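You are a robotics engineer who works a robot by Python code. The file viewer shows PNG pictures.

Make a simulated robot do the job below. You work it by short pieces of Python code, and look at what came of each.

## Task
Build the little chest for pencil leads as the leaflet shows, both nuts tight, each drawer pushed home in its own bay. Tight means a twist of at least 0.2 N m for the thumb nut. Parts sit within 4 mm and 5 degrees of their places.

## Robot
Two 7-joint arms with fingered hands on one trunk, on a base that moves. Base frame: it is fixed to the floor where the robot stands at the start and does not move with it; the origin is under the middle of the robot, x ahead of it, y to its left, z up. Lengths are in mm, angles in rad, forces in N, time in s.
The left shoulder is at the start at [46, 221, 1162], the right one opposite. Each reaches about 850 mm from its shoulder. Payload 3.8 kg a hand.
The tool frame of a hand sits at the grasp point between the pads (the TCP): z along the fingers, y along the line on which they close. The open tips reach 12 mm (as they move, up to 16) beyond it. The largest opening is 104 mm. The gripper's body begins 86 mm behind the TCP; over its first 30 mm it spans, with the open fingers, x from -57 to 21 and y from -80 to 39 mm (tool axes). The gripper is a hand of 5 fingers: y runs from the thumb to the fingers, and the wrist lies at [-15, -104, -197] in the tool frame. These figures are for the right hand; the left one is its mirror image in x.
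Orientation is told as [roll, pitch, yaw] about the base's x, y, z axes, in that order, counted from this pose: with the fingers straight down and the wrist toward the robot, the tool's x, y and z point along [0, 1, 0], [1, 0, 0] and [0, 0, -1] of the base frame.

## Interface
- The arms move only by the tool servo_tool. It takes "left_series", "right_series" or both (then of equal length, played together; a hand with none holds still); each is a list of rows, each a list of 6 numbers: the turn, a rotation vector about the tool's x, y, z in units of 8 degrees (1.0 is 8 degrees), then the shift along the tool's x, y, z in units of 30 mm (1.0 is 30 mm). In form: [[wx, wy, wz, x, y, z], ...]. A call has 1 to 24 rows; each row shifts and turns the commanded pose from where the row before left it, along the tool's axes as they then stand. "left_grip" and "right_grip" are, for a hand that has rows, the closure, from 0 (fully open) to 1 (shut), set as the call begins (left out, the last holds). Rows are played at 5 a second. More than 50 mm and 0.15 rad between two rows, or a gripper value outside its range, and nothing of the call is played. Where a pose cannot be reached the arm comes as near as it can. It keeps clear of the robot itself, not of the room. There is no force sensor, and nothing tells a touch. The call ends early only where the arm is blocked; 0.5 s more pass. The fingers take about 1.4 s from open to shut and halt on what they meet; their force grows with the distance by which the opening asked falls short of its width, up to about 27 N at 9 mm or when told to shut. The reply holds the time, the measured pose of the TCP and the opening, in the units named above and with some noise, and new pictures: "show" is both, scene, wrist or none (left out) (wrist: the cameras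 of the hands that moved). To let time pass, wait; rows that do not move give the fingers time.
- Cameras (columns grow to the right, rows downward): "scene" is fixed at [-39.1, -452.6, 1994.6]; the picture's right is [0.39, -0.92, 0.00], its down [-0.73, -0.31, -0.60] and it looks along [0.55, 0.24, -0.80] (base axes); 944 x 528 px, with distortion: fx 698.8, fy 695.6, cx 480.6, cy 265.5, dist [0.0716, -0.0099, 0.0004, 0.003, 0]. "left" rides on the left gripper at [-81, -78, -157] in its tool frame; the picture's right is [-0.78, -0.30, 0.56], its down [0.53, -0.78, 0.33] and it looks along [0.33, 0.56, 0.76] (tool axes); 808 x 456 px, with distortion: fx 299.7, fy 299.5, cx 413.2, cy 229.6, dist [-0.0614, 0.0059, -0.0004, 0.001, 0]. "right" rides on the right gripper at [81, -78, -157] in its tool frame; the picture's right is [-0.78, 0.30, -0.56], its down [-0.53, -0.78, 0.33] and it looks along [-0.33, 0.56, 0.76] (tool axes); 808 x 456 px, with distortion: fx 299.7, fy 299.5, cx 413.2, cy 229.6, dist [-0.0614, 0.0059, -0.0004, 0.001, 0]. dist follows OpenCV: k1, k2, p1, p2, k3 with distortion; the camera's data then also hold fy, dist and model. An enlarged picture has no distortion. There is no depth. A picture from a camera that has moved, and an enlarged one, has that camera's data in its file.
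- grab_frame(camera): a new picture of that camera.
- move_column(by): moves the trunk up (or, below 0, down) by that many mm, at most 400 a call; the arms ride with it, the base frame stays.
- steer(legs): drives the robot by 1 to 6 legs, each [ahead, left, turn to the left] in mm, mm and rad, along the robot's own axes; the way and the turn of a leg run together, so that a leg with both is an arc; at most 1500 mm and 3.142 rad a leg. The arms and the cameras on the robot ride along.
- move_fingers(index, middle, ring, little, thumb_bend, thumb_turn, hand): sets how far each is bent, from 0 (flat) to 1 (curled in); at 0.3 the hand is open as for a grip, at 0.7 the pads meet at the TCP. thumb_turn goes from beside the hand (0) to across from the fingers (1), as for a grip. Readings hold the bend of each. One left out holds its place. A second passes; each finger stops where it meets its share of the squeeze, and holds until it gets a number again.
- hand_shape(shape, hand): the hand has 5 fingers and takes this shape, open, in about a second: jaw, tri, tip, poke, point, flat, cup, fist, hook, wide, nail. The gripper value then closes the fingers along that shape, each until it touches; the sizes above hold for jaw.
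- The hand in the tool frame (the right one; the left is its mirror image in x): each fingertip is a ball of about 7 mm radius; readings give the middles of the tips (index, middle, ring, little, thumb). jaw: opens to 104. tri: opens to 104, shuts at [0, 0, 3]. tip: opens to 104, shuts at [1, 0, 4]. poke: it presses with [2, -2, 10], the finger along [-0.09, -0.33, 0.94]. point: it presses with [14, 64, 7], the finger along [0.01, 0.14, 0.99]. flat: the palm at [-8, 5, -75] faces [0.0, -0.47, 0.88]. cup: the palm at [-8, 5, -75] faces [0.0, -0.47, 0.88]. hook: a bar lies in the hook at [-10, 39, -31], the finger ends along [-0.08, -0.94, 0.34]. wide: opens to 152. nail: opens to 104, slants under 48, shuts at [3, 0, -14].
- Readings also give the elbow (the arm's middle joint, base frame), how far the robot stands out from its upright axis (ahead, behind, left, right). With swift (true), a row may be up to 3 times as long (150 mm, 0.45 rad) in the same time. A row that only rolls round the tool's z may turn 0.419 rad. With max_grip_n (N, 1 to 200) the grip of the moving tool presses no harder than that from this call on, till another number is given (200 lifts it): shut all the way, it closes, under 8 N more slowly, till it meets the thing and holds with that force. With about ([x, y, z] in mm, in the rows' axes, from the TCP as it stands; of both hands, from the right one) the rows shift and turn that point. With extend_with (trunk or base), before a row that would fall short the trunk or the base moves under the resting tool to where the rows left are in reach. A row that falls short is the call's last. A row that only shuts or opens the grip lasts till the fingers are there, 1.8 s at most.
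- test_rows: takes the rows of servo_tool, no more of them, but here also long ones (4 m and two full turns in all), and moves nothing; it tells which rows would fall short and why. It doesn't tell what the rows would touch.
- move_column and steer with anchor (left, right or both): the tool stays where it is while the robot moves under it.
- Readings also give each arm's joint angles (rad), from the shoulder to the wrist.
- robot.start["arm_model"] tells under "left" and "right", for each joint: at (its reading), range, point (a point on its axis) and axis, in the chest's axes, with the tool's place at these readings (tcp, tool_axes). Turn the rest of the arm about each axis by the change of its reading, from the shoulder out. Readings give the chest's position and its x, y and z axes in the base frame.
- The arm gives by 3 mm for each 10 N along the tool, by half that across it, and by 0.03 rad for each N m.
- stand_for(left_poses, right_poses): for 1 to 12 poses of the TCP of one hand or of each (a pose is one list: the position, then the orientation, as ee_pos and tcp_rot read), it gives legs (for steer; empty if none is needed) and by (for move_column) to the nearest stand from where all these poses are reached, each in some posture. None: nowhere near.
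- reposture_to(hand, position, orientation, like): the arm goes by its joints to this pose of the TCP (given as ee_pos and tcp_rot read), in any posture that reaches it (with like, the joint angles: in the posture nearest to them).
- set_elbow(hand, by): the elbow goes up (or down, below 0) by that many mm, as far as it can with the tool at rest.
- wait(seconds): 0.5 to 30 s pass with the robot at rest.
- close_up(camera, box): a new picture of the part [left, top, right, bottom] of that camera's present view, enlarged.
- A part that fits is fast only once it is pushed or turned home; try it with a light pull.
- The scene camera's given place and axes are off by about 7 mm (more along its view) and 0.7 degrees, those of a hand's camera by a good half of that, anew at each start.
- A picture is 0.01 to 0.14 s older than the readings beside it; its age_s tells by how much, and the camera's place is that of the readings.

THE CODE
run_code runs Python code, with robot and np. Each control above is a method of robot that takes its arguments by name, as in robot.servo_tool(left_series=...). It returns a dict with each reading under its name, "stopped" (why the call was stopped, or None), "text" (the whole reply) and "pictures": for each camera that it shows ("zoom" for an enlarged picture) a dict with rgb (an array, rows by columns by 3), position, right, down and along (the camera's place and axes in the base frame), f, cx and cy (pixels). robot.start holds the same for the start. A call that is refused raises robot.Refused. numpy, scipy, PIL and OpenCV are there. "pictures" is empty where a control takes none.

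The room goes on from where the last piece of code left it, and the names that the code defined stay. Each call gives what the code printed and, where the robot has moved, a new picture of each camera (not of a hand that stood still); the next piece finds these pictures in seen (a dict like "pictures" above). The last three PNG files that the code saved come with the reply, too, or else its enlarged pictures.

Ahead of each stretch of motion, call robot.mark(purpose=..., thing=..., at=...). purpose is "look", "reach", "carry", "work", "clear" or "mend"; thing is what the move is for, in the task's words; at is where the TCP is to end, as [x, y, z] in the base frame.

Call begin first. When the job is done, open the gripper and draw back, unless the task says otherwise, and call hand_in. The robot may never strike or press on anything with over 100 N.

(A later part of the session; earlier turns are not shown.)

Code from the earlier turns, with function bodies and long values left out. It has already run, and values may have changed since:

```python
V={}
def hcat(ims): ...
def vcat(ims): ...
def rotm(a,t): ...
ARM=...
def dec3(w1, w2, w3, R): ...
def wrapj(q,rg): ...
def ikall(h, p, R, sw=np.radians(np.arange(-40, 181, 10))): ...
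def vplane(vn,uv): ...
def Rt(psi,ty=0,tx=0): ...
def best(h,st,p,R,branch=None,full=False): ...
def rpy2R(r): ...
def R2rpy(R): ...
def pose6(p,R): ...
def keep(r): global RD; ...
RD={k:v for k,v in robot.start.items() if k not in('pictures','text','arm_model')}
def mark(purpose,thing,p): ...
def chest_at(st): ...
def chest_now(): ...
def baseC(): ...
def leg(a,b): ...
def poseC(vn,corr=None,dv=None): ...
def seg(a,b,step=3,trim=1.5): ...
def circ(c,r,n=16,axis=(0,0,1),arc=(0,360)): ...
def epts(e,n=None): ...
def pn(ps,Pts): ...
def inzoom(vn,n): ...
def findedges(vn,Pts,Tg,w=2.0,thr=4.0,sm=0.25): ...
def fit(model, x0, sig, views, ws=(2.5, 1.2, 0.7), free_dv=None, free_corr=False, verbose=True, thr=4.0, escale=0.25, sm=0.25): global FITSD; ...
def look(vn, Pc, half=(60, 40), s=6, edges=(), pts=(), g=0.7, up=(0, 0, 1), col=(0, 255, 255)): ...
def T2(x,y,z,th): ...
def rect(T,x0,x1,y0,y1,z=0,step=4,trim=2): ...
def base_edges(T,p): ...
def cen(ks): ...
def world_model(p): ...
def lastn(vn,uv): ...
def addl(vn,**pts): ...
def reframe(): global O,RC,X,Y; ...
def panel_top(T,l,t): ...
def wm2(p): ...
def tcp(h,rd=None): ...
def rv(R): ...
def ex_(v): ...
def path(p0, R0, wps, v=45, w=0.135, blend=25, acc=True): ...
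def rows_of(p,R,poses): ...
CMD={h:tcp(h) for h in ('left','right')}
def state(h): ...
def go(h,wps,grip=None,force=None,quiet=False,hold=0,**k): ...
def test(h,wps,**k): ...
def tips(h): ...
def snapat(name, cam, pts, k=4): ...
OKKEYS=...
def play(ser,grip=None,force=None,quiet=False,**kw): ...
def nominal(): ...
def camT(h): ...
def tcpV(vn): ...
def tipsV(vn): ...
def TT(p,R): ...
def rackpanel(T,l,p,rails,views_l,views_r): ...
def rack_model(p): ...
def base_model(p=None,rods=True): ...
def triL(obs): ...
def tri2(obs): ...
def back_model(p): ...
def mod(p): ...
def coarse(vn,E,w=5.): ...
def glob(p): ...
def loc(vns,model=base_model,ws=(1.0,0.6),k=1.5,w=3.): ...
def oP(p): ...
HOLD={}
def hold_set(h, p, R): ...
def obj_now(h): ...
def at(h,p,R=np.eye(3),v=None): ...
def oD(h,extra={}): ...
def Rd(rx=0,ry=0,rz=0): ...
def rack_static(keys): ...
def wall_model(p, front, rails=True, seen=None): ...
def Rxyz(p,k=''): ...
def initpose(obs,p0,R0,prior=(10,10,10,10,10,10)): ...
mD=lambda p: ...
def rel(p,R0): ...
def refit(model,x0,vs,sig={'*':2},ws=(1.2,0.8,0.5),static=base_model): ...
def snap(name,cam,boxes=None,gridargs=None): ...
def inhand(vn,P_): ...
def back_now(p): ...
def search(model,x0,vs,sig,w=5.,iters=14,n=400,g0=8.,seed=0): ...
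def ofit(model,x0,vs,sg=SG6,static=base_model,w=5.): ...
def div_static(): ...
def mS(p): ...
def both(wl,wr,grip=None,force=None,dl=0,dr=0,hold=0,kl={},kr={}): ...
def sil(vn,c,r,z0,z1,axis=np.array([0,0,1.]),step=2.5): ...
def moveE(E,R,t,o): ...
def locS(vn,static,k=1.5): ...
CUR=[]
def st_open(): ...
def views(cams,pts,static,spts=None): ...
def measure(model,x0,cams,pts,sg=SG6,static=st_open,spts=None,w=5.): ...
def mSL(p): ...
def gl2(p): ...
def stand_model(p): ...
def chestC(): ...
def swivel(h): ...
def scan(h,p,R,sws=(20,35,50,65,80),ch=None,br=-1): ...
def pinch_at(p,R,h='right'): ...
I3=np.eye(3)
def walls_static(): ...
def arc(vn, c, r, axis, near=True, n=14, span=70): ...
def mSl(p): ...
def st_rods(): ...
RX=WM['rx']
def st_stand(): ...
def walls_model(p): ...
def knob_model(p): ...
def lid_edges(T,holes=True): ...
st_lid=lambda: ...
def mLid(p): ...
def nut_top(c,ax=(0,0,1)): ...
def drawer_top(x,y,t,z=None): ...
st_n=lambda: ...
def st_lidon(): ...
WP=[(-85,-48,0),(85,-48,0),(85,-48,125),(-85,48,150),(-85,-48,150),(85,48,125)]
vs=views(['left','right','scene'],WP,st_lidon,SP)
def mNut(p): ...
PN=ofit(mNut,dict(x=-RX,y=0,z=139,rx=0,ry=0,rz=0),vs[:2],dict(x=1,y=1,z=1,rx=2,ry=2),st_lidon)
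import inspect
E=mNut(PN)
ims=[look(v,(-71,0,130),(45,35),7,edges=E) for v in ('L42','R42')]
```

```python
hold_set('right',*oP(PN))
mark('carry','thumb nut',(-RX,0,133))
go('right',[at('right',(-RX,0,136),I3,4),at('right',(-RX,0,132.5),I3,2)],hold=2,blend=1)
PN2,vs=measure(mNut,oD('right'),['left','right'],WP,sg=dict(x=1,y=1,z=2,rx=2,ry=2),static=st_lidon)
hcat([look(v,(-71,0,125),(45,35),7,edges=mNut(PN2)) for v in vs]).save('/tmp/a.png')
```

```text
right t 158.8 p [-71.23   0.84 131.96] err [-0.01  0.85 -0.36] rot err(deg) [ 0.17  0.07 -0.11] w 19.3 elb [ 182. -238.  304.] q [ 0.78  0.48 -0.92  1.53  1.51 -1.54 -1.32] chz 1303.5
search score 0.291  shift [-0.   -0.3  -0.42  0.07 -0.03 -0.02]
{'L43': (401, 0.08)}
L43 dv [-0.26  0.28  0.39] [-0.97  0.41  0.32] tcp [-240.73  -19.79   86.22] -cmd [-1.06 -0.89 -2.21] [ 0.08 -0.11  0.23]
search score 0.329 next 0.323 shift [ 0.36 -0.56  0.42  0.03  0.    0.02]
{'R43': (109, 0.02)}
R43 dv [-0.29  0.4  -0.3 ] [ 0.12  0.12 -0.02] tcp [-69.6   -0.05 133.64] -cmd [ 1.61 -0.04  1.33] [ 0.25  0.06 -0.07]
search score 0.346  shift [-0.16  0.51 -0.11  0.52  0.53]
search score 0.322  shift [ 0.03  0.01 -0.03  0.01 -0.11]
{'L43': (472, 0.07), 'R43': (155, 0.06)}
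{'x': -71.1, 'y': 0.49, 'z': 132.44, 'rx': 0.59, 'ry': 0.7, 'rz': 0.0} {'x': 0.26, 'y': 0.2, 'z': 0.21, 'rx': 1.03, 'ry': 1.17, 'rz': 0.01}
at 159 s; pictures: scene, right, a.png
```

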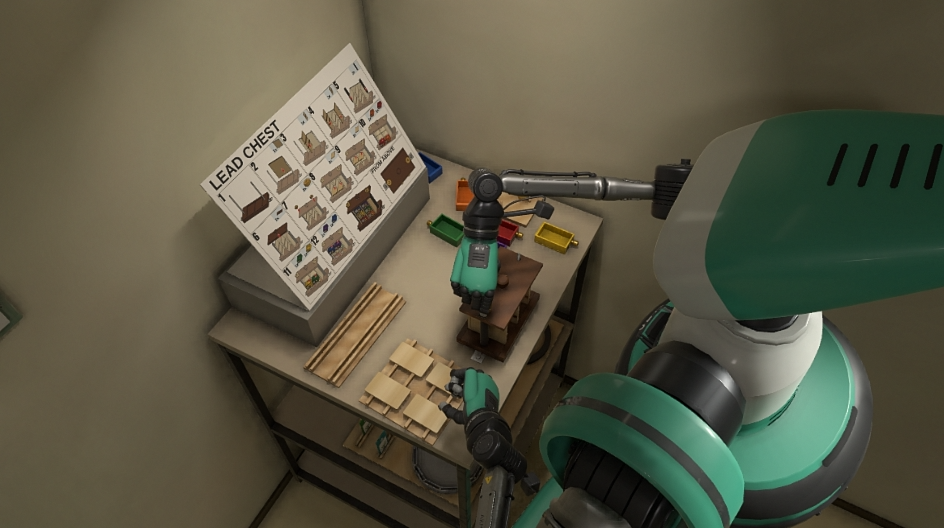

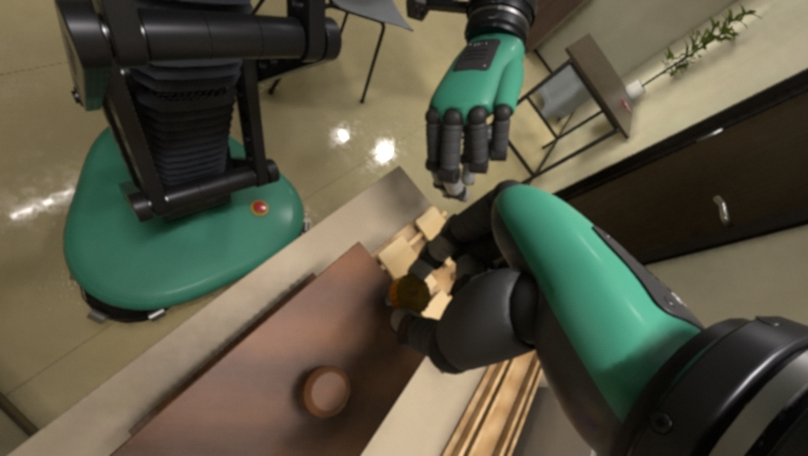

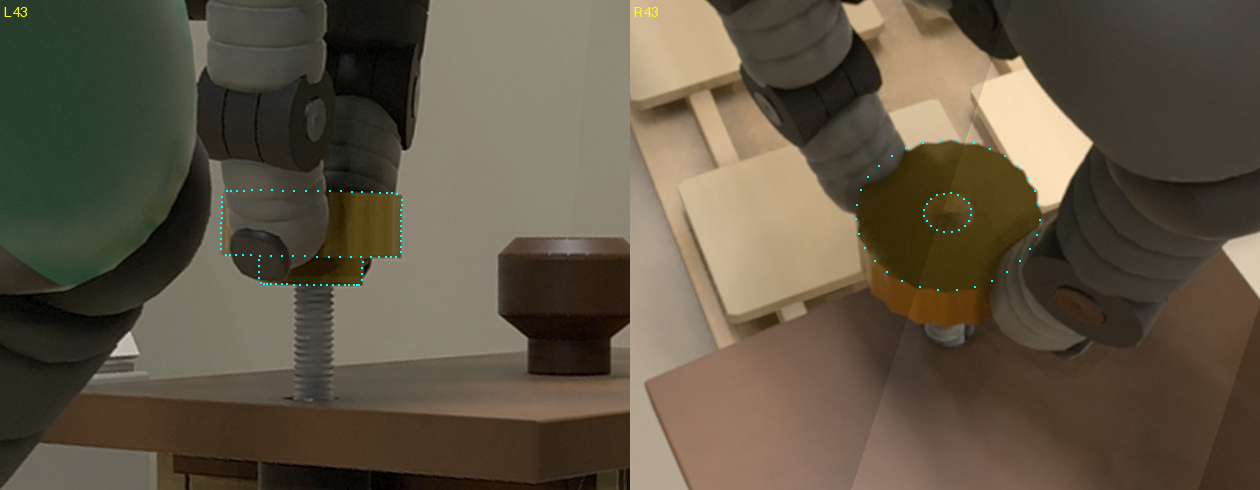

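```python
go('right',[at('right',(-RX,-0.2,129.5),I3,1.5)],hold=2)
PN3,vs=measure(mNut,oD('right'),['left','right'],WP,sg=dict(x=1,y=1,z=2,rx=2,ry=2),static=st_lidon)
hcat([look(v,(-71,0,125),(45,35),7,edges=mNut(PN3)) for v in vs]).save('/tmp/a.png')
print(tips('right')[[0,4]])
```

```text
right t 159.7 p [-70.82   0.67 129.86] err [0.4  0.88 0.54] rot err(deg) [ 0.17  0.07 -0.11] w 19.3 elb [ 180. -237.  304.] q [ 0.78  0.48 -0.92  1.53  1.51 -1.54 -1.33] chz 1303.5
search score 0.293  shift [-0.04 -0.39 -0.5   0.05 -0.06 -0.01]
{'L44': (399, 0.08)}
L44 dv [-0.22  0.34  0.38] [-0.82  0.37  0.18] tcp [-240.65  -19.83   86.24] -cmd [-0.99 -0.93 -2.19] [ 0.09 -0.12  0.22]
search score 0.342  shift [ 0.22  0.22 -0.15 -0.   -0.04 -0.04]
{'R44': (104, 0.02)}
R44 dv [-0.23 -0.25  0.39] [0.04 0.15 0.31] tcp [-69.52   0.15 130.37] -cmd [1.69 0.36 1.06] [ 0.3   0.   -0.14]
search score 0.355  shift [ 0.15  0.89 -0.15  0.3   0.36]
search score 0.327  shift [ 0.05  0.03 -0.   -0.11  0.21]
{'L44': (469, 0.07), 'R44': (151, 0.07)}
{'x': -70.76, 'y': 0.67, 'z': 129.35, 'rx': 0.34, 'ry': 0.75, 'rz': -0.0} {'x': 0.26, 'y': 0.2, 'z': 0.21, 'rx': 0.99, 'ry': 1.13, 'rz': 0.01}
[[ -0.5  15.7   4.3]
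 [ -0.5 -18.6   2.6]]
at 160 s; pictures: scene, right, a.png
```

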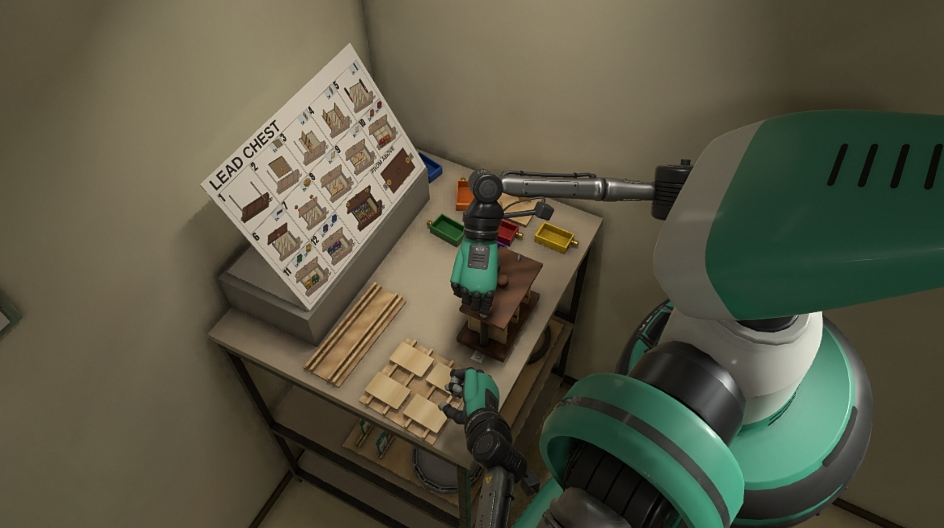

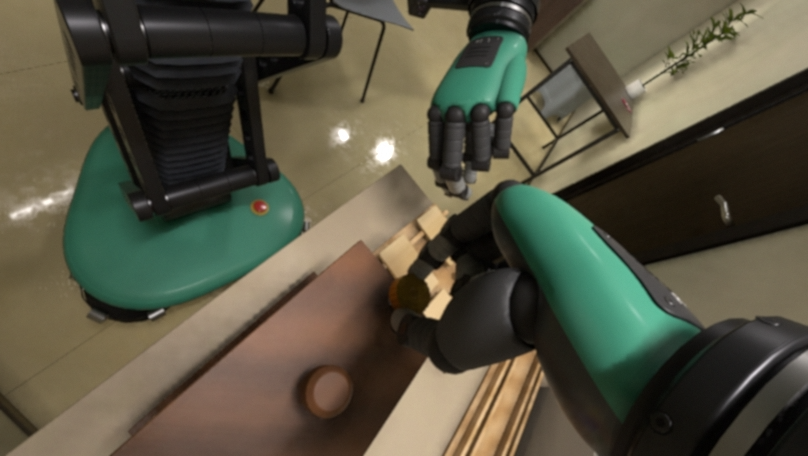

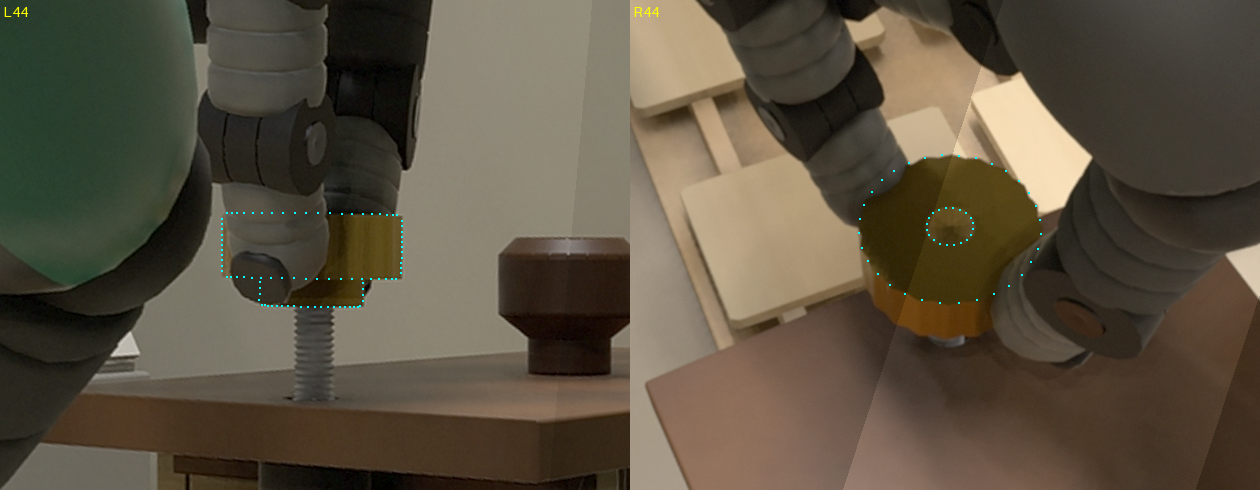

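```python
go('right',[at('right',(-RX-0.1,-0.4,125),I3,1.8)],hold=2)
PN4,vs=measure(mNut,oD('right'),['left','right'],WP,sg=dict(x=1,y=1,z=2.5,rx=2,ry=2),static=st_lidon)
hcat([look(v,(-71,0,120),(45,35),7,edges=mNut(PN4)) for v in vs]).save('/tmp/a.png')
print(tips('right')[[0,4]])
```

```text
right t 160.8 p [-71.72   0.7  124.26] err [-0.41  1.11 -0.56] rot err(deg) [ 0.17  0.07 -0.11] w 19.2 elb [ 180. -238.  302.] q [ 0.78  0.47 -0.92  1.52  1.5  -1.54 -1.33] chz 1303.5
search score 0.285  shift [-0.03 -0.11 -0.28  0.01 -0.03 -0.03]
{'L45': (400, 0.09)}
L45 dv [-0.24  0.28  0.33] [-0.76  0.27  0.17] tcp [-240.67  -19.79   86.21] -cmd [-1.01 -0.89 -2.22] [ 0.1  -0.12  0.22]
search score 0.317  shift [-0.25  0.79  0.58 -0.01 -0.02 -0.04]
{'R45': (102, 0.02)}
R45 dv [ 0.23 -0.84 -0.35] [-0.36 -0.2   0.05] tcp [-69.58  -0.33 126.36] -cmd [1.74 0.08 1.54] [ 0.27  0.19 -0.11]
search score 0.330  shift [ 0.06 -0.18 -0.11 -0.61  0.33]
search score 0.311  shift [-0.06 -0.05 -0.02  0.07 -0.17]
{'L45': (477, 0.07), 'R45': (150, 0.05)}
{'x': -71.09, 'y': -0.71, 'z': 124.93, 'rx': -0.2, 'ry': 0.48, 'rz': -0.0} {'x': 0.26, 'y': 0.2, 'z': 0.2, 'rx': 0.96, 'ry': 1.09, 'rz': 0.01}
[[  1.3  16.3   4.3]
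 [ -0.5 -17.9   2.4]]
at 161 s; pictures: scene, right, a.png
```

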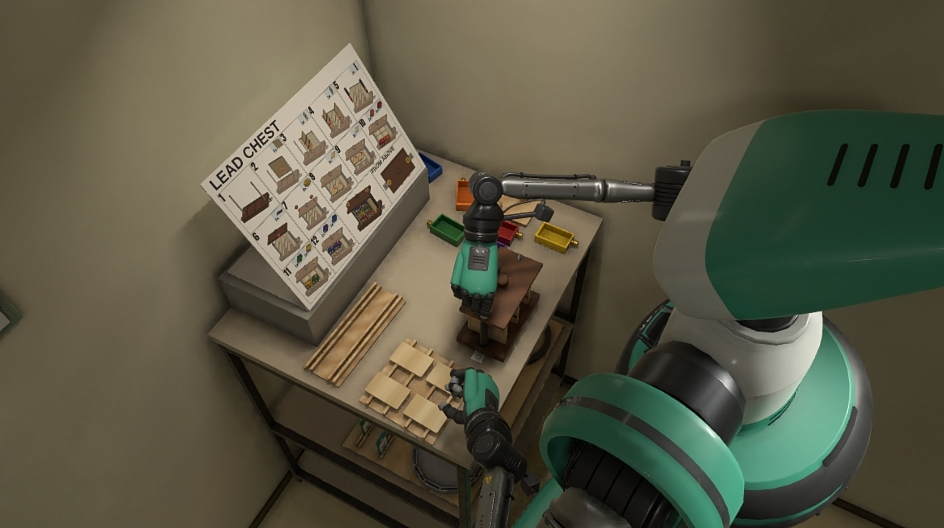

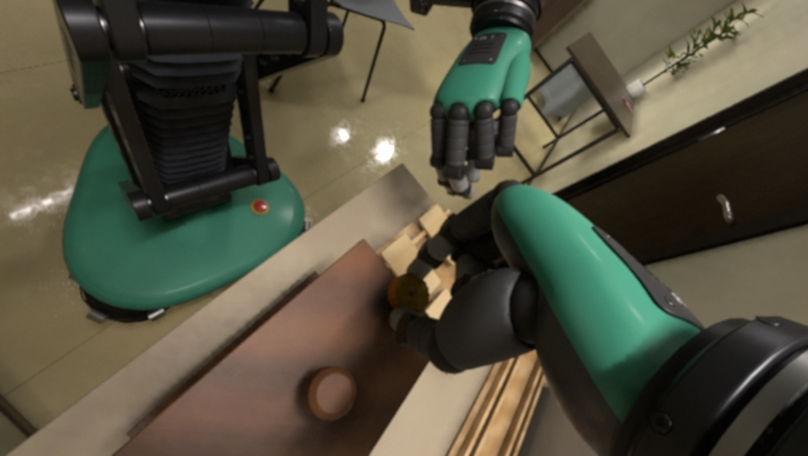

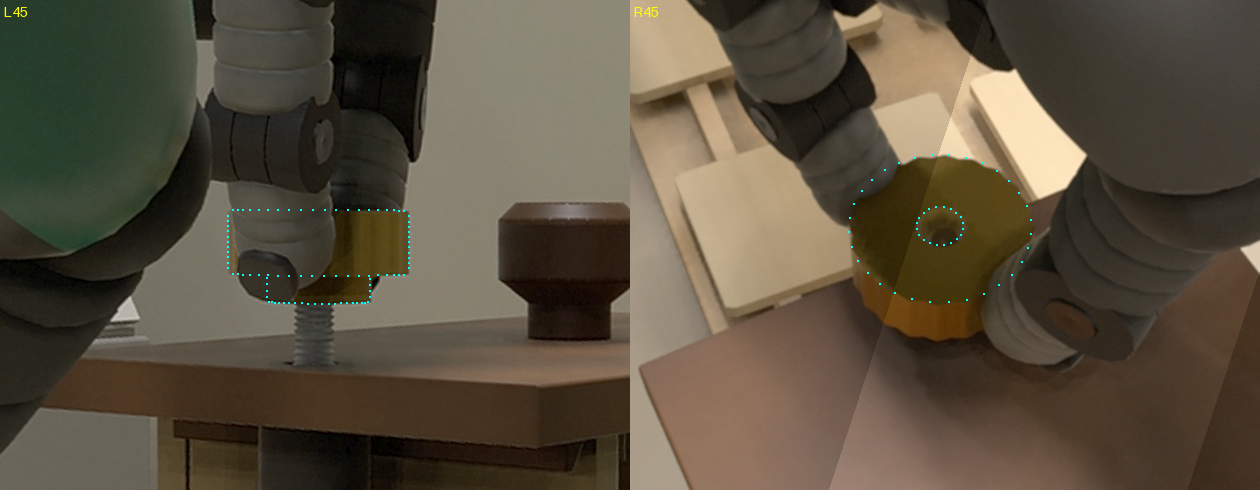

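```python
go('right',[at('right',(-RX-0.1,-0.1,120.5),I3,1.8)],hold=2)
PN5,vs=measure(mNut,oD('right'),['left','right'],WP,sg=dict(x=1,y=1,z=2.5,rx=2,ry=2),static=st_lidon)
hcat([look(v,(-71,0,120),(45,35),7,edges=mNut(PN5)) for v in vs]).save('/tmp/a.png')
print(tips('right')[[0,4]])
```

```text
right t 161.9 p [-71.03  -0.45 120.06] err [ 0.28 -0.34 -0.26] rot err(deg) [ 0.19  0.01 -0.11] w 18.9 elb [ 179. -240.  302.] q [ 0.77  0.47 -0.93  1.51  1.5  -1.53 -1.34] chz 1303.5
search score 0.277  shift [-0.12 -0.08 -0.45  0.04 -0.05 -0.05]
{'L46': (390, 0.08)}
L46 dv [-0.23  0.36  0.4 ] [-1.03  0.4   0.09] tcp [-240.67  -19.63   86.2 ] -cmd [-1.01 -0.73 -2.23] [ 0.07 -0.11  0.21]
search score 0.320  shift [-1.23  0.35 -0.27 -0.    0.   -0.  ]
{'R46': (98, 0.06)}
R46 dv [ 1.1  -0.5   0.48] [ 0.1  -0.58 -0.12] tcp [-70.     0.25 121.34] -cmd [1.32 0.35 1.02] [ 0.28  0.17 -0.09]
search score 0.324  shift [-0.3   0.16 -0.58 -0.92  0.54]
search score 0.307  shift [-0.05 -0.05 -0.03 -0.19 -0.07]
{'L46': (464, 0.07), 'R46': (146, 0.09)}
{'x': -71.52, 'y': -0.12, 'z': 119.95, 'rx': -0.73, 'ry': 0.64, 'rz': -0.0} {'x': 0.26, 'y': 0.2, 'z': 0.2, 'rx': 1.03, 'ry': 1.1, 'rz': 0.01}
[[  1.3  16.3   4.3]
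 [ -0.5 -17.9   2.4]]
at 162 s; pictures: scene, right, a.png
```

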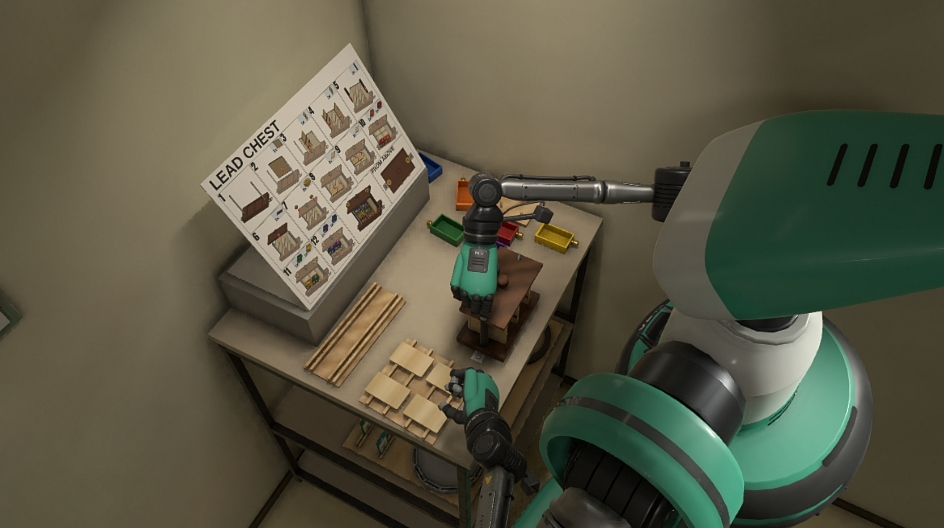

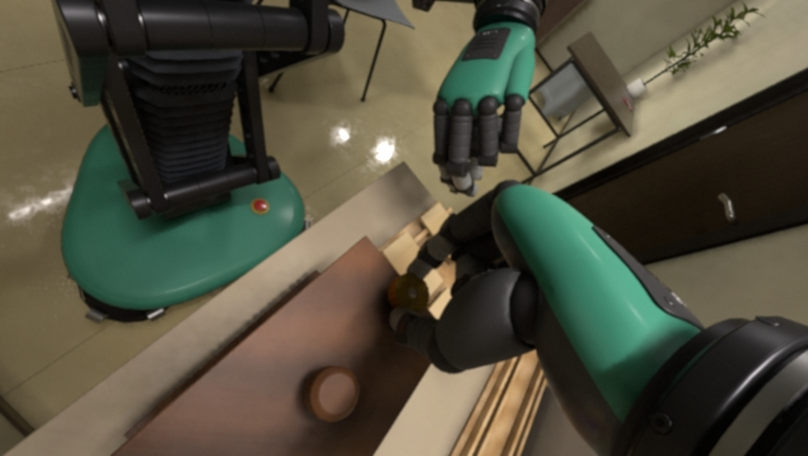

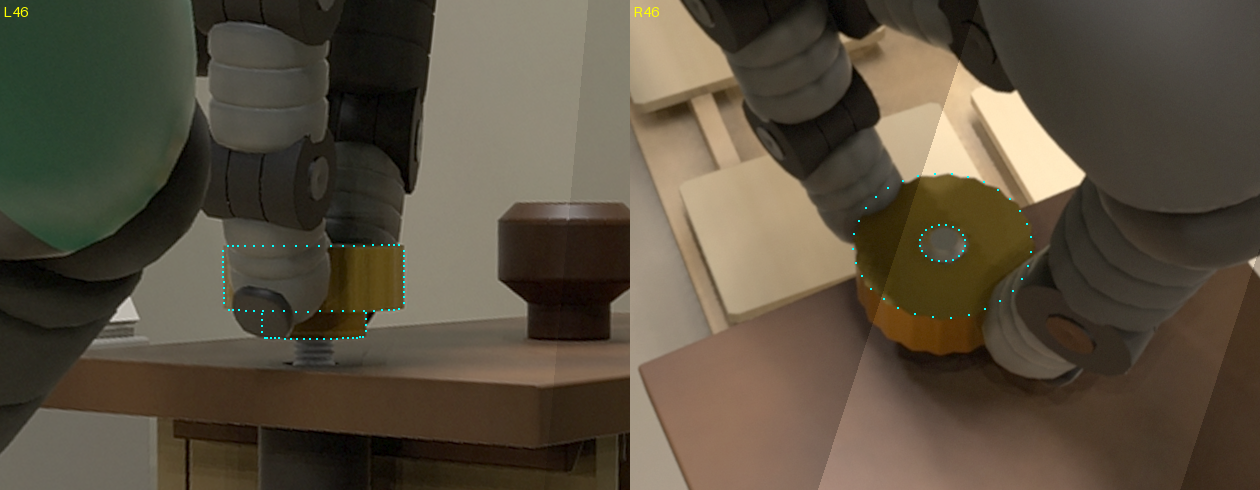

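```python
go('right',[at('right',(-RX+0.1,0,118.0),I3,1.3)],hold=2)
PN6,vs=measure(mNut,oD('right'),['left','right'],WP,sg=dict(x=1,y=1,z=2.5,rx=2,ry=2),static=st_lidon)
hcat([look(v,(-71,0,115),(45,35),7,edges=mNut(PN6)) for v in vs]).save('/tmp/a.png')
print(tips('right')[[0,4]])
```

```text
right t 162.9 p [-70.98   0.16 118.66] err [0.14 0.16 0.84] rot err(deg) [ 0.3   0.05 -0.11] w 18.9 elb [ 179. -238.  300.] q [ 0.77  0.47 -0.93  1.51  1.5  -1.53 -1.34] chz 1303.5
search score 0.280  shift [ 0.   -0.33 -0.27  0.05 -0.02 -0.02]
{'L47': (402, 0.09)}
L47 dv [-0.26  0.28  0.33] [-0.89  0.39  0.45] tcp [-240.95  -19.79   86.17] -cmd [-1.28 -0.89 -2.26] [ 0.09 -0.12  0.23]
search score 0.349  shift [ 1.03  0.43 -0.23 -0.07 -0.02 -0.03]
{'R47': (94, 0.02)}
R47 dv [-0.76 -0.22  0.73] [0.08 0.4  0.38] tcp [-69.64   0.16 120.86] -cmd [1.47 0.16 3.04] [ 0.27  0.15 -0.16]
search score 0.285  shift [-0.55  0.25  1.73 -1.9   0.33]
search score 0.286  shift [ 0.05 -0.07 -0.06 -0.24  0.04]
{'L47': (476, 0.09), 'R47': (143, 0.06)}
{'x': -71.48, 'y': 0.07, 'z': 119.79, 'rx': -1.7, 'ry': 0.58, 'rz': -0.0} {'x': 0.27, 'y': 0.2, 'z': 0.23, 'rx': 1.12, 'ry': 1.17, 'rz': 0.01}
[[  1.3  16.3   4.3]
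 [ -0.5 -17.9   2.4]]
at 163 s; pictures: scene, a.png
```

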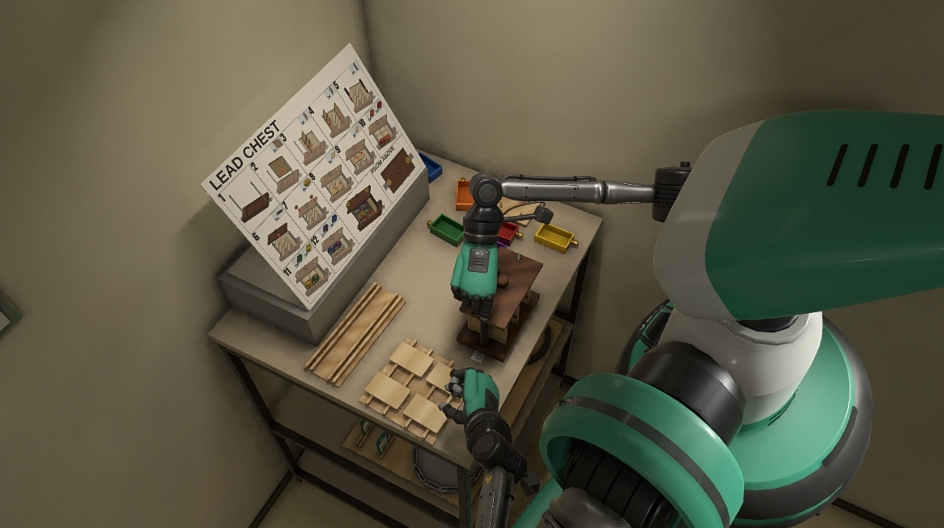

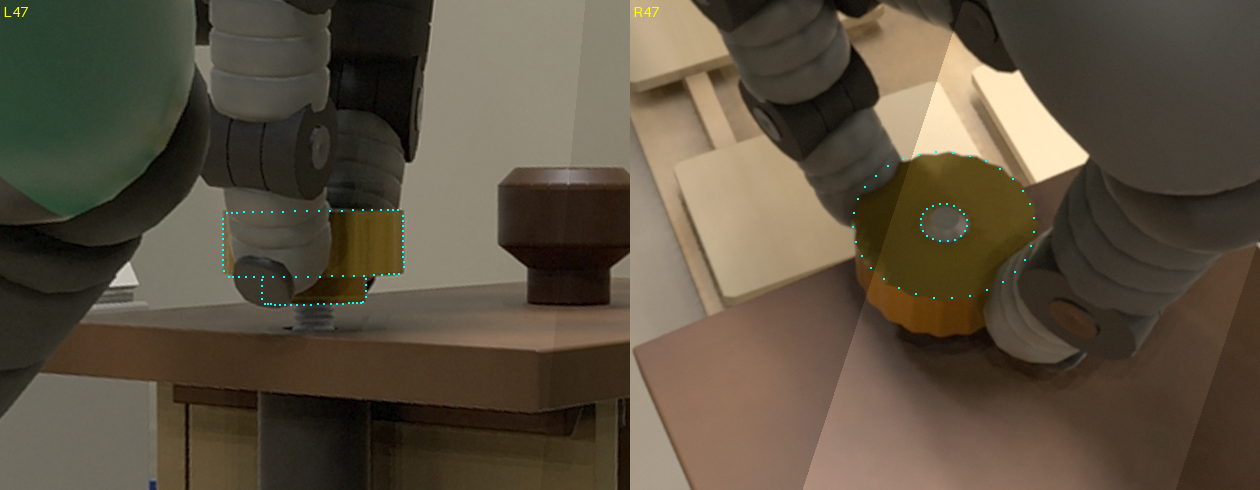

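```python
print(ARM['right']['rg'], swivel('right'))
for ps in range(360,-61,-30): print(ps, scan('right',(-RX,0,119),Rt(ps)))
print(HOLD['right'])
r=test('right',[at('right',(-RX,0,118-0.1*i),Rd(rz=-30*i)) for i in range(1,8)]); print(r['text'])
```

```text
[[-1.15  2.97]
 [-0.4   2.57]
 [-2.57  2.57]
 [ 0.03  2.51]
 [-2.86  2.86]
 [-2.01  2.01]
 [-3.    3.  ]] 52.0
360 20: m-0.26 j6 X26 Z232 | 35: m-0.28 j6 X64 Z254 | 50: m-0.24 j6 X93 Z287 | 65: m-0.15 j6 X111 Z327 | 80: m-0.02 j6 X117 Z374
330 20: m-0.40 j6 X11 Z254 | 35: m-0.38 j6 X45 Z273 | 50: m-0.30 j6 X72 Z302 | 65: m-0.19 j6 X89 Z337 | 80: m-0.14 j7 X96 Z377
300 20: m-0.43 j6 X13 Z273 | 35: m-0.36 j6 X44 Z290 | 50: m-0.26 j6 X69 Z314 | 65: m-0.13 j6 X86 Z346 | 80: m0.00 j6 X94 Z381
270 20: m-0.34 j6 X31 Z278 | 35: m-0.24 j6 X62 Z295 | 50: m-0.12 j6 X87 Z318 | 65: m0.01 j6 X105 Z348 | 80: m0.14 j6 X114 Z382
240 20: m-0.18 j6 X58 Z267 | 35: m-0.06 j6 X93 Z285 | 50: m0.08 j6 X122 Z311 | 65: m0.23 j6 X143 Z343 | 80: m0.37 j6 X154 Z380
210 20: m0.04 j6 X84 Z246 | 35: m0.19 j6 X126 Z267 | 50: m0.35 j6 X161 Z297 | 65: m0.51 j6 X186 Z335 | 80: m0.67 j6 X200 Z377
180 20: m0.29 j6 X101 Z225 | 35: m0.45 j6 X150 Z249 | 50: m0.63 j6 X191 Z283 | 65: m0.81 j6 X221 Z326 | 80: m0.83 j4 X238 Z375
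150 20: m0.52 j6 X107 Z211 | 35: m0.60 j4 X162 Z237 | 50: m0.60 j4 X207 Z274 | 65: m0.60 j4 X240 Z321 | 80: m0.60 j4 X258 Z374
120 20: m0.45 j4 X108 Z206 | 35: m0.45 j4 X165 Z232 | 50: m0.45 j4 X211 Z271 | 65: m0.45 j4 X243 Z319 | 80: m0.45 j4 X260 Z374
90 20: m0.40 j4 X104 Z205 | 35: m0.40 j4 X157 Z231 | 50: m0.40 j4 X199 Z270 | 65: m0.40 j4 X227 Z319 | 80: m0.40 j4 X239 Z374
60 20: m0.29 j6 X85 Z206 | 35: m0.25 j6 X132 Z232 | 50: m0.25 j6 X168 Z270 | 65: m0.29 j6 X191 Z318 | 80: m0.37 j6 X198 Z373
30 20: m-0.02 j6 X54 Z215 | 35: m-0.06 j6 X96 Z239 | 50: m-0.06 j6 X128 Z275 | 65: m0.00 j6 X147 Z321 | 80: m0.11 j6 X153 Z372
0 20: m-0.26 j6 X26 Z232 | 35: m-0.28 j6 X64 Z254 | 50: m-0.24 j6 X93 Z287 | 65: m-0.15 j6 X111 Z327 | 80: m-0.02 j6 X117 Z374
-30 20: m-0.40 j6 X11 Z254 | 35: m-0.38 j6 X45 Z273 | 50: m-0.30 j6 X72 Z302 | 65: m-0.19 j6 X89 Z337 | 80: m-0.14 j7 X96 Z377
-60 20: m-0.43 j6 X13 Z273 | 35: m-0.36 j6 X44 Z290 | 50: m-0.26 j6 X69 Z314 | 65: m-0.13 j6 X86 Z346 | 80: m0.00 j6 X94 Z381
(array([ 0.09, -0.26, -0.19]), array([[ 0.34, -0.94,  0.01],
       [-0.94, -0.34,  0.02],
       [-0.02, -0.01, -1.  ]]))
29 rows: every row is in reach
every row is in reach
right fingertips at the last pose, as now bent (base frame): [[616.0, -199.0, 931.0], [595.0, -203.0, 994.0], [589.0, -219.0, 1001.0], [584.0, -230.0, 1006.0], [583.0, -191.0, 932.0]]
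at 163 s; pictures: scene
```

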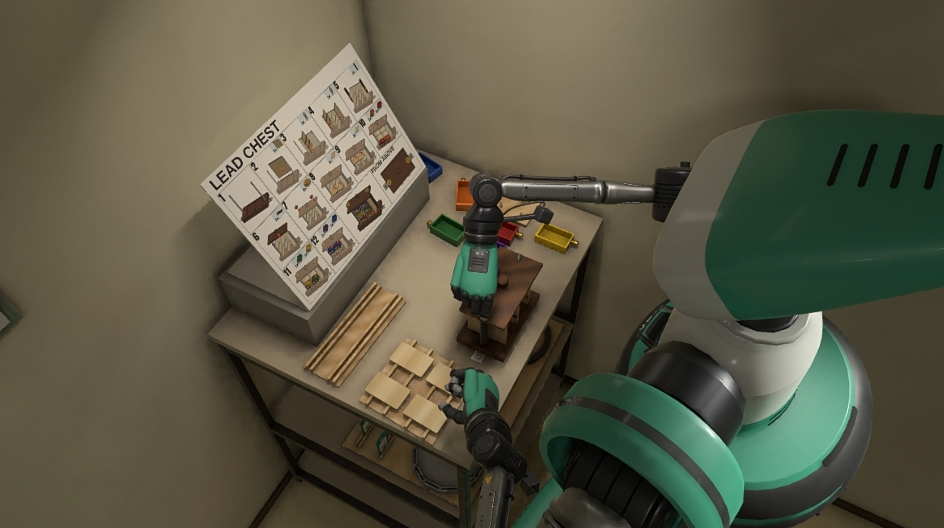

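```python
mark('work','thumb nut',(-RX,0,117))
go('right',[at('right',(-RX+0.1,0,118-0.1*i),Rd(rz=-30*i)) for i in range(1,6)],hold=2,w=0.145,blend=0)
PN7,vs=measure(mNut,{**PN6,'z':119,'rx':0},['left','right'],WP,sg=dict(x=1,y=1,z=2,rx=2,ry=2),static=st_lidon)
hcat([look(v,(-71,0,115),(45,35),7,edges=mNut(PN7)) for v in vs]).save('/tmp/a.png')
print(tips('right')[[0,4]])
```

```text
right t 167.4 p [-70.56  -0.11 118.56] err [ 0.05 -0.26  1.24] rot err(deg) [-0.11  0.22  0.18] w 18.8 elb [  75. -330.  209.] q [ 0.26  0.18 -0.84  1.97 -0.35 -1.81  1.21] chz 1302.7
search score 0.280  shift [-0.14 -0.21 -0.48  0.04 -0.05 -0.03]
{'L48': (400, 0.09)}
L48 dv [-0.1   0.24  0.33] [-0.41  0.37  0.26] tcp [-240.33  -20.07   86.4 ] -cmd [-0.67 -1.17 -2.03] [ 0.14 -0.1   0.22]
search score 0.130  shift [-2.41  0.02  0.09 -0.02  0.04 -0.02]
{'R48': (114, 0.08)}
R48 dv [ 2.25 -0.17  0.06] [ 0.02 -0.74  0.02] tcp [-68.39  -1.11 119.9 ] -cmd [ 2.21 -1.26  2.58] [-0.15  0.14  0.28]
search score 0.164 next 0.151 shift [0.93 0.01 5.51 0.79 1.84]
search score 0.205  shift [-0.16 -0.36  0.06 -0.1  -0.1 ]
{'L48': (458, 0.09), 'R48': (163, 0.11)}
{'x': -70.79, 'y': -0.37, 'z': 124.7, 'rx': 1.18, 'ry': 2.78, 'rz': -0.0} {'x': 0.27, 'y': 0.22, 'z': 0.26, 'rx': 1.14, 'ry': 1.08, 'rz': 0.01}
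[[  1.3  16.3   4.3]
 [ -0.4 -17.4   2.6]]
at 167 s; pictures: scene, right, a.png
```

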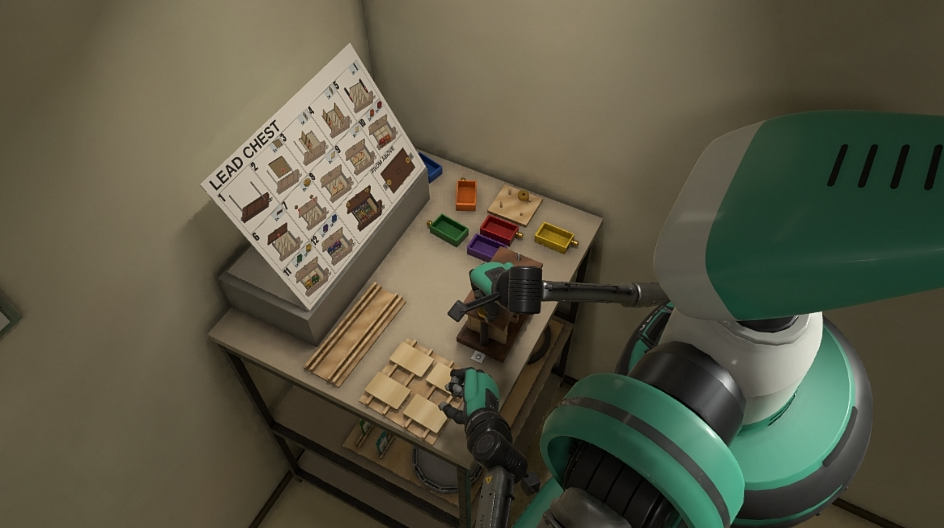

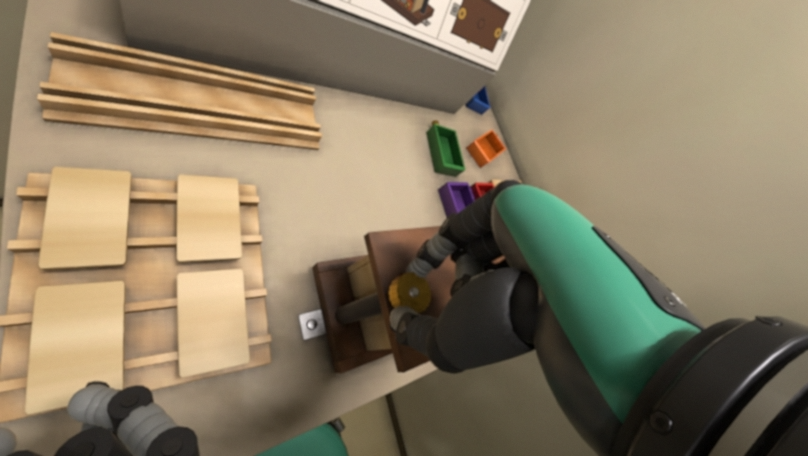

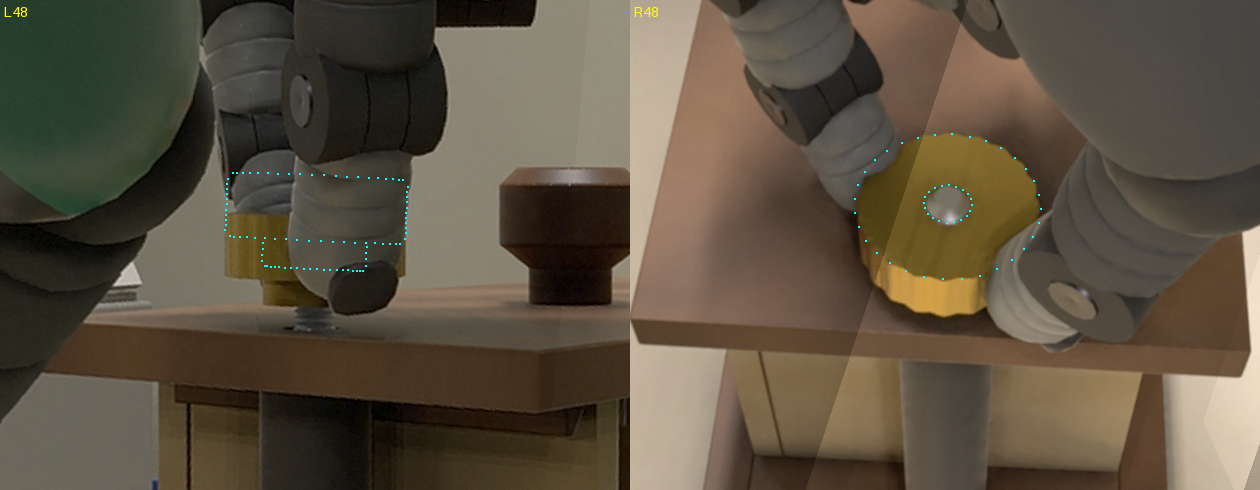

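```python
def nutz(vn,z0,sx=-1,show=True):
    old=list(CUR); CUR[:]=[vn]
    x0=dict(x=sx*RX,y=0,z=z0,rx=0,ry=0,rz=0)
    x=search(mNut,x0,[vn],dict(y=0.5,z=0.8,rx=1.),2.)
    x=fit(mNut,x,dict(x=0.1,y=0.5,z=1,rx=1.5,ry=0.01,rz=0.01),[vn],ws=(0.6,0.4))
    im=look(vn,(sx*RX,0,112),(25,16),14,edges=mNut(x)); CUR[:]=old; print(vn,x); return x,im
a,ia=nutz('L47',119.8); b,ib=nutz('L48',119.3); hcat([ia,ib]).save('/tmp/a.png')
```

```text
search score 0.237  shift [ 0.55 -0.07 -1.75]
{'L47': (68, 0.09)}
L47 {'x': -70.94, 'y': 0.53, 'z': 119.82, 'rx': -1.55, 'ry': 0.0, 'rz': -0.0}
search score 0.209  shift [ 0.09  0.32 -0.12]
{'L48': (63, 0.07)}
L48 {'x': -70.94, 'y': 0.11, 'z': 119.64, 'rx': 0.11, 'ry': 0.0, 'rz': 0.0}
at 167 s; pictures: a.png
```

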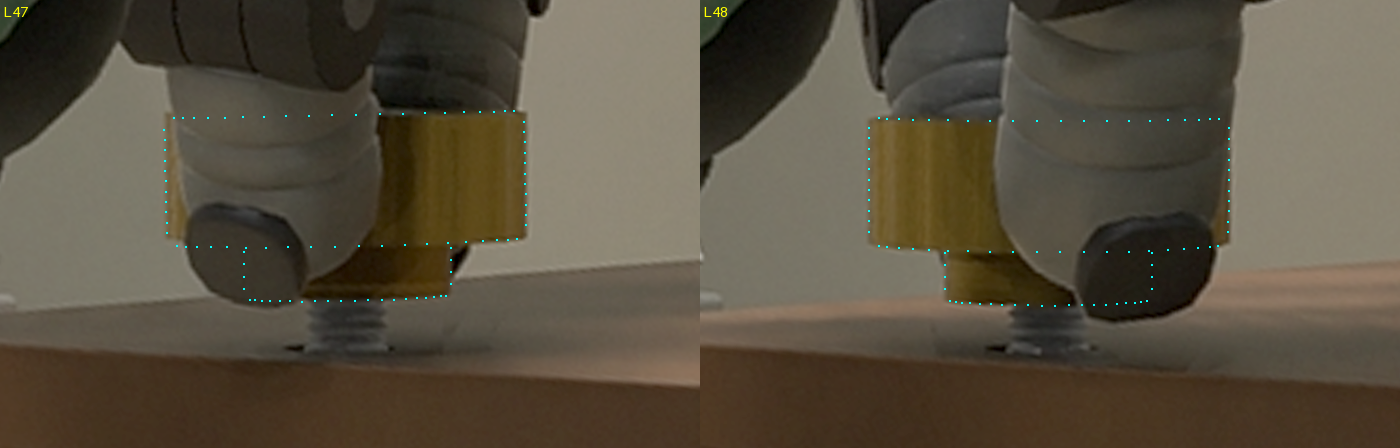

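```python
def roll(h,deg,wmax,grip=None,force=None,hold=0,quiet=True):
    # pure roll about the tool's z (deg>0: clockwise from above), eased in and out
    tot=abs(np.radians(deg)); n=int(np.ceil(tot/wmax))+1
    w=np.ones(n); w[0]=w[-1]=0.5; w*=tot/w.sum()*np.sign(deg)
    rows=[[0,0,float(a/np.radians(8)),0,0,0] for a in w]+[[0]*6]*hold
    c,R=CMD[h]
    for i in range(0,len(rows),24):
        a={h+'_series':rows[i:i+24]}
        if grip is not None and i==0: a[h+'_grip']=grip
        if force and i==0: a['max_grip_n']=force
        r=keep(robot.servo_tool(**a)); R=R@rotm([0,0,1],np.radians(8)*sum(x[2] for x in rows[i:i+24])); CMD[h]=(c,R)
        extra=[l for l in r['text'].split('\n') if l.split(':')[0] not in OKKEYS]
        if extra: print('NOTE',extra)
        if r['stopped'] or extra: break
    if not quiet: state(h)
    return r
def psi(h): y=CMD[h][1][:,1]; return np.degrees(np.arctan2(y[1],y[0]))%360
print(psi('right'))
mark('work','thumb nut',(-RX,0,121.5))
go('right',[(None,None)],grip=0.6,quiet=True); print(RD['t'],RD['right_gripper_width'])
go('right',[((-RX,0,121.5),Rt(60))],quiet=True)
roll('right',-175,0.26,quiet=False)
go('right',[(None,None)],grip=1,force=12)
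print(tips('right')[[0,4]])
```

```text
49.993035558023564
169.1 40.3
right t 173.1 p [-72.05   1.08 121.66] err [-1.11  1.08  0.16] rot err(deg) [-0.06  0.32  0.13] w 40.5 elb [ 139. -195.  323.] q [ 0.94  0.3  -1.07  1.27  1.52 -1.83 -1.85] chz 1302.9
right t 174.8 p [-73.03  -0.6  121.76] err [-2.09 -0.6   0.26] rot err(deg) [-0.28  0.2  -0.1 ] w 16.0 elb [ 139. -195.  323.] q [ 0.94  0.3  -1.07  1.27  1.52 -1.83 -1.85] chz 1303.8
[[  1.3  15.1   4.8]
 [  0.5 -17.6   3.3]]
at 175 s; pictures: scene, right
```

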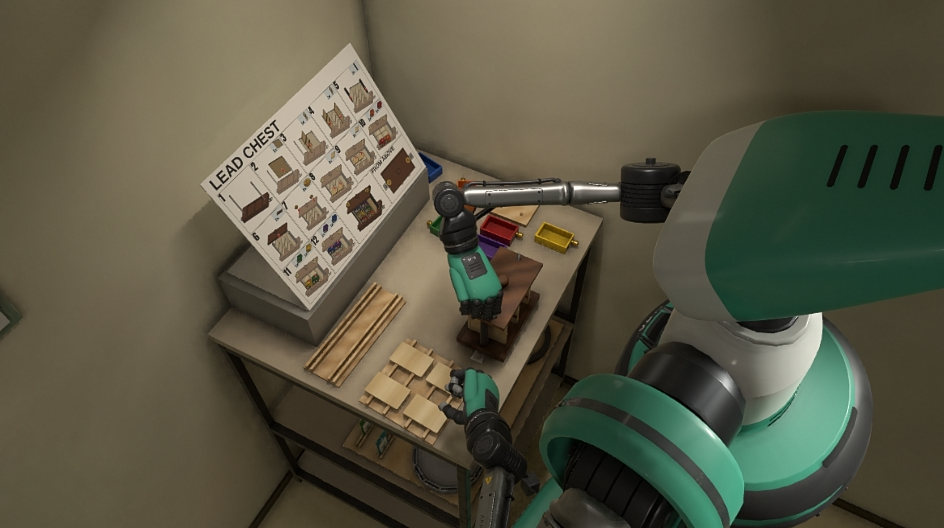

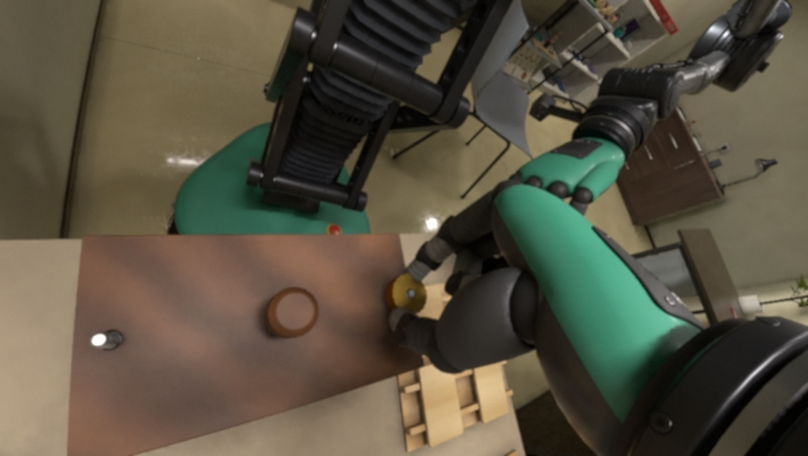

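```python
vs=views(['left','right'],WP,st_lidon)
a,ia=nutz(vs[0],119.6); vcat([hcat([look(v,(-71,0,120),(45,30),7) for v in vs]),ia]).save('/tmp/a.png')
```

```text
search score 0.280  shift [ 0.11 -0.38 -0.27  0.06  0.    0.01]
{'L49': (394, 0.09)}
L49 dv [-0.26  0.23  0.39] [-0.85  0.32  0.25] tcp [-241.09  -19.97   86.3 ] -cmd [-1.42 -1.06 -2.13] [ 0.1  -0.13  0.22]
search score 0.384  shift [ 2.01 -2.43  0.22 -0.03 -0.03 -0.01]
{'R49': (204, 0.06)}
R49 dv [-1.7   2.51 -0.35] [0.89 0.94 0.39] tcp [-71.62   0.55 122.16] -cmd [-0.68  0.55  0.66] [-0.09  0.26 -0.05]
search score 0.289  shift [0.17 0.11 0.31]
{'L49': (81, 0.08)}
L49 {'x': -70.94, 'y': 0.19, 'z': 119.68, 'rx': 0.29, 'ry': -0.0, 'rz': -0.0}
at 175 s; pictures: a.png
```

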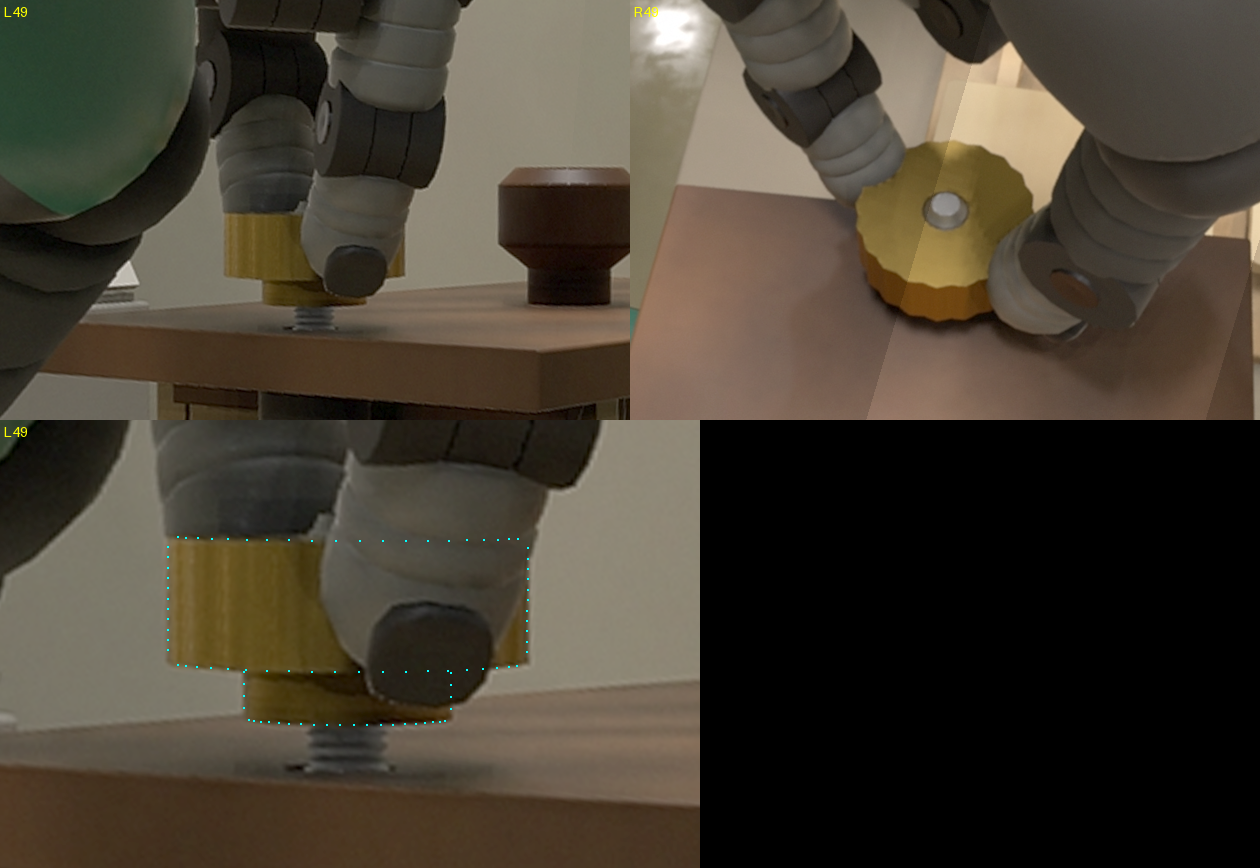

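```python
roll('right',190,0.2,hold=1,quiet=False)
def zchk(z0,sx=-1):
    vs=views(['left'],[(sx*RX-20,-45,95),(sx*RX+20,45,135),(85,-48,110),(-85,48,110),(-85,-48,0)],st_lidon); a,ia=nutz(vs[0],z0,sx); ia.save('/tmp/a.png'); return a
a=zchk(119.2)
```

```text
right t 178.8 p [-70.31  -0.7  121.56] err [ 0.63 -0.7   0.06] rot err(deg) [0.2  0.2  0.01] w 14.9 elb [  74. -317.  210.] q [ 0.3   0.15 -0.85  1.94 -0.35 -1.88  1.28] chz 1302.9
search score 0.278  shift [ 0.09 -0.27 -0.17  0.   -0.02 -0.01]
{'L50': (396, 0.09)}
L50 dv [-0.09  0.34  0.26] [-0.83  0.27  0.28] tcp [-240.46  -19.7    86.22] -cmd [-0.8  -0.8  -2.21] [ 0.1  -0.11  0.22]
search score 0.298  shift [ 0.22 -0.09 -0.27]
{'L50': (81, 0.07)}
L50 {'x': -70.94, 'y': 0.26, 'z': 119.14, 'rx': -0.16, 'ry': 0.0, 'rz': -0.0}
at 179 s; pictures: scene, right, a.png
```

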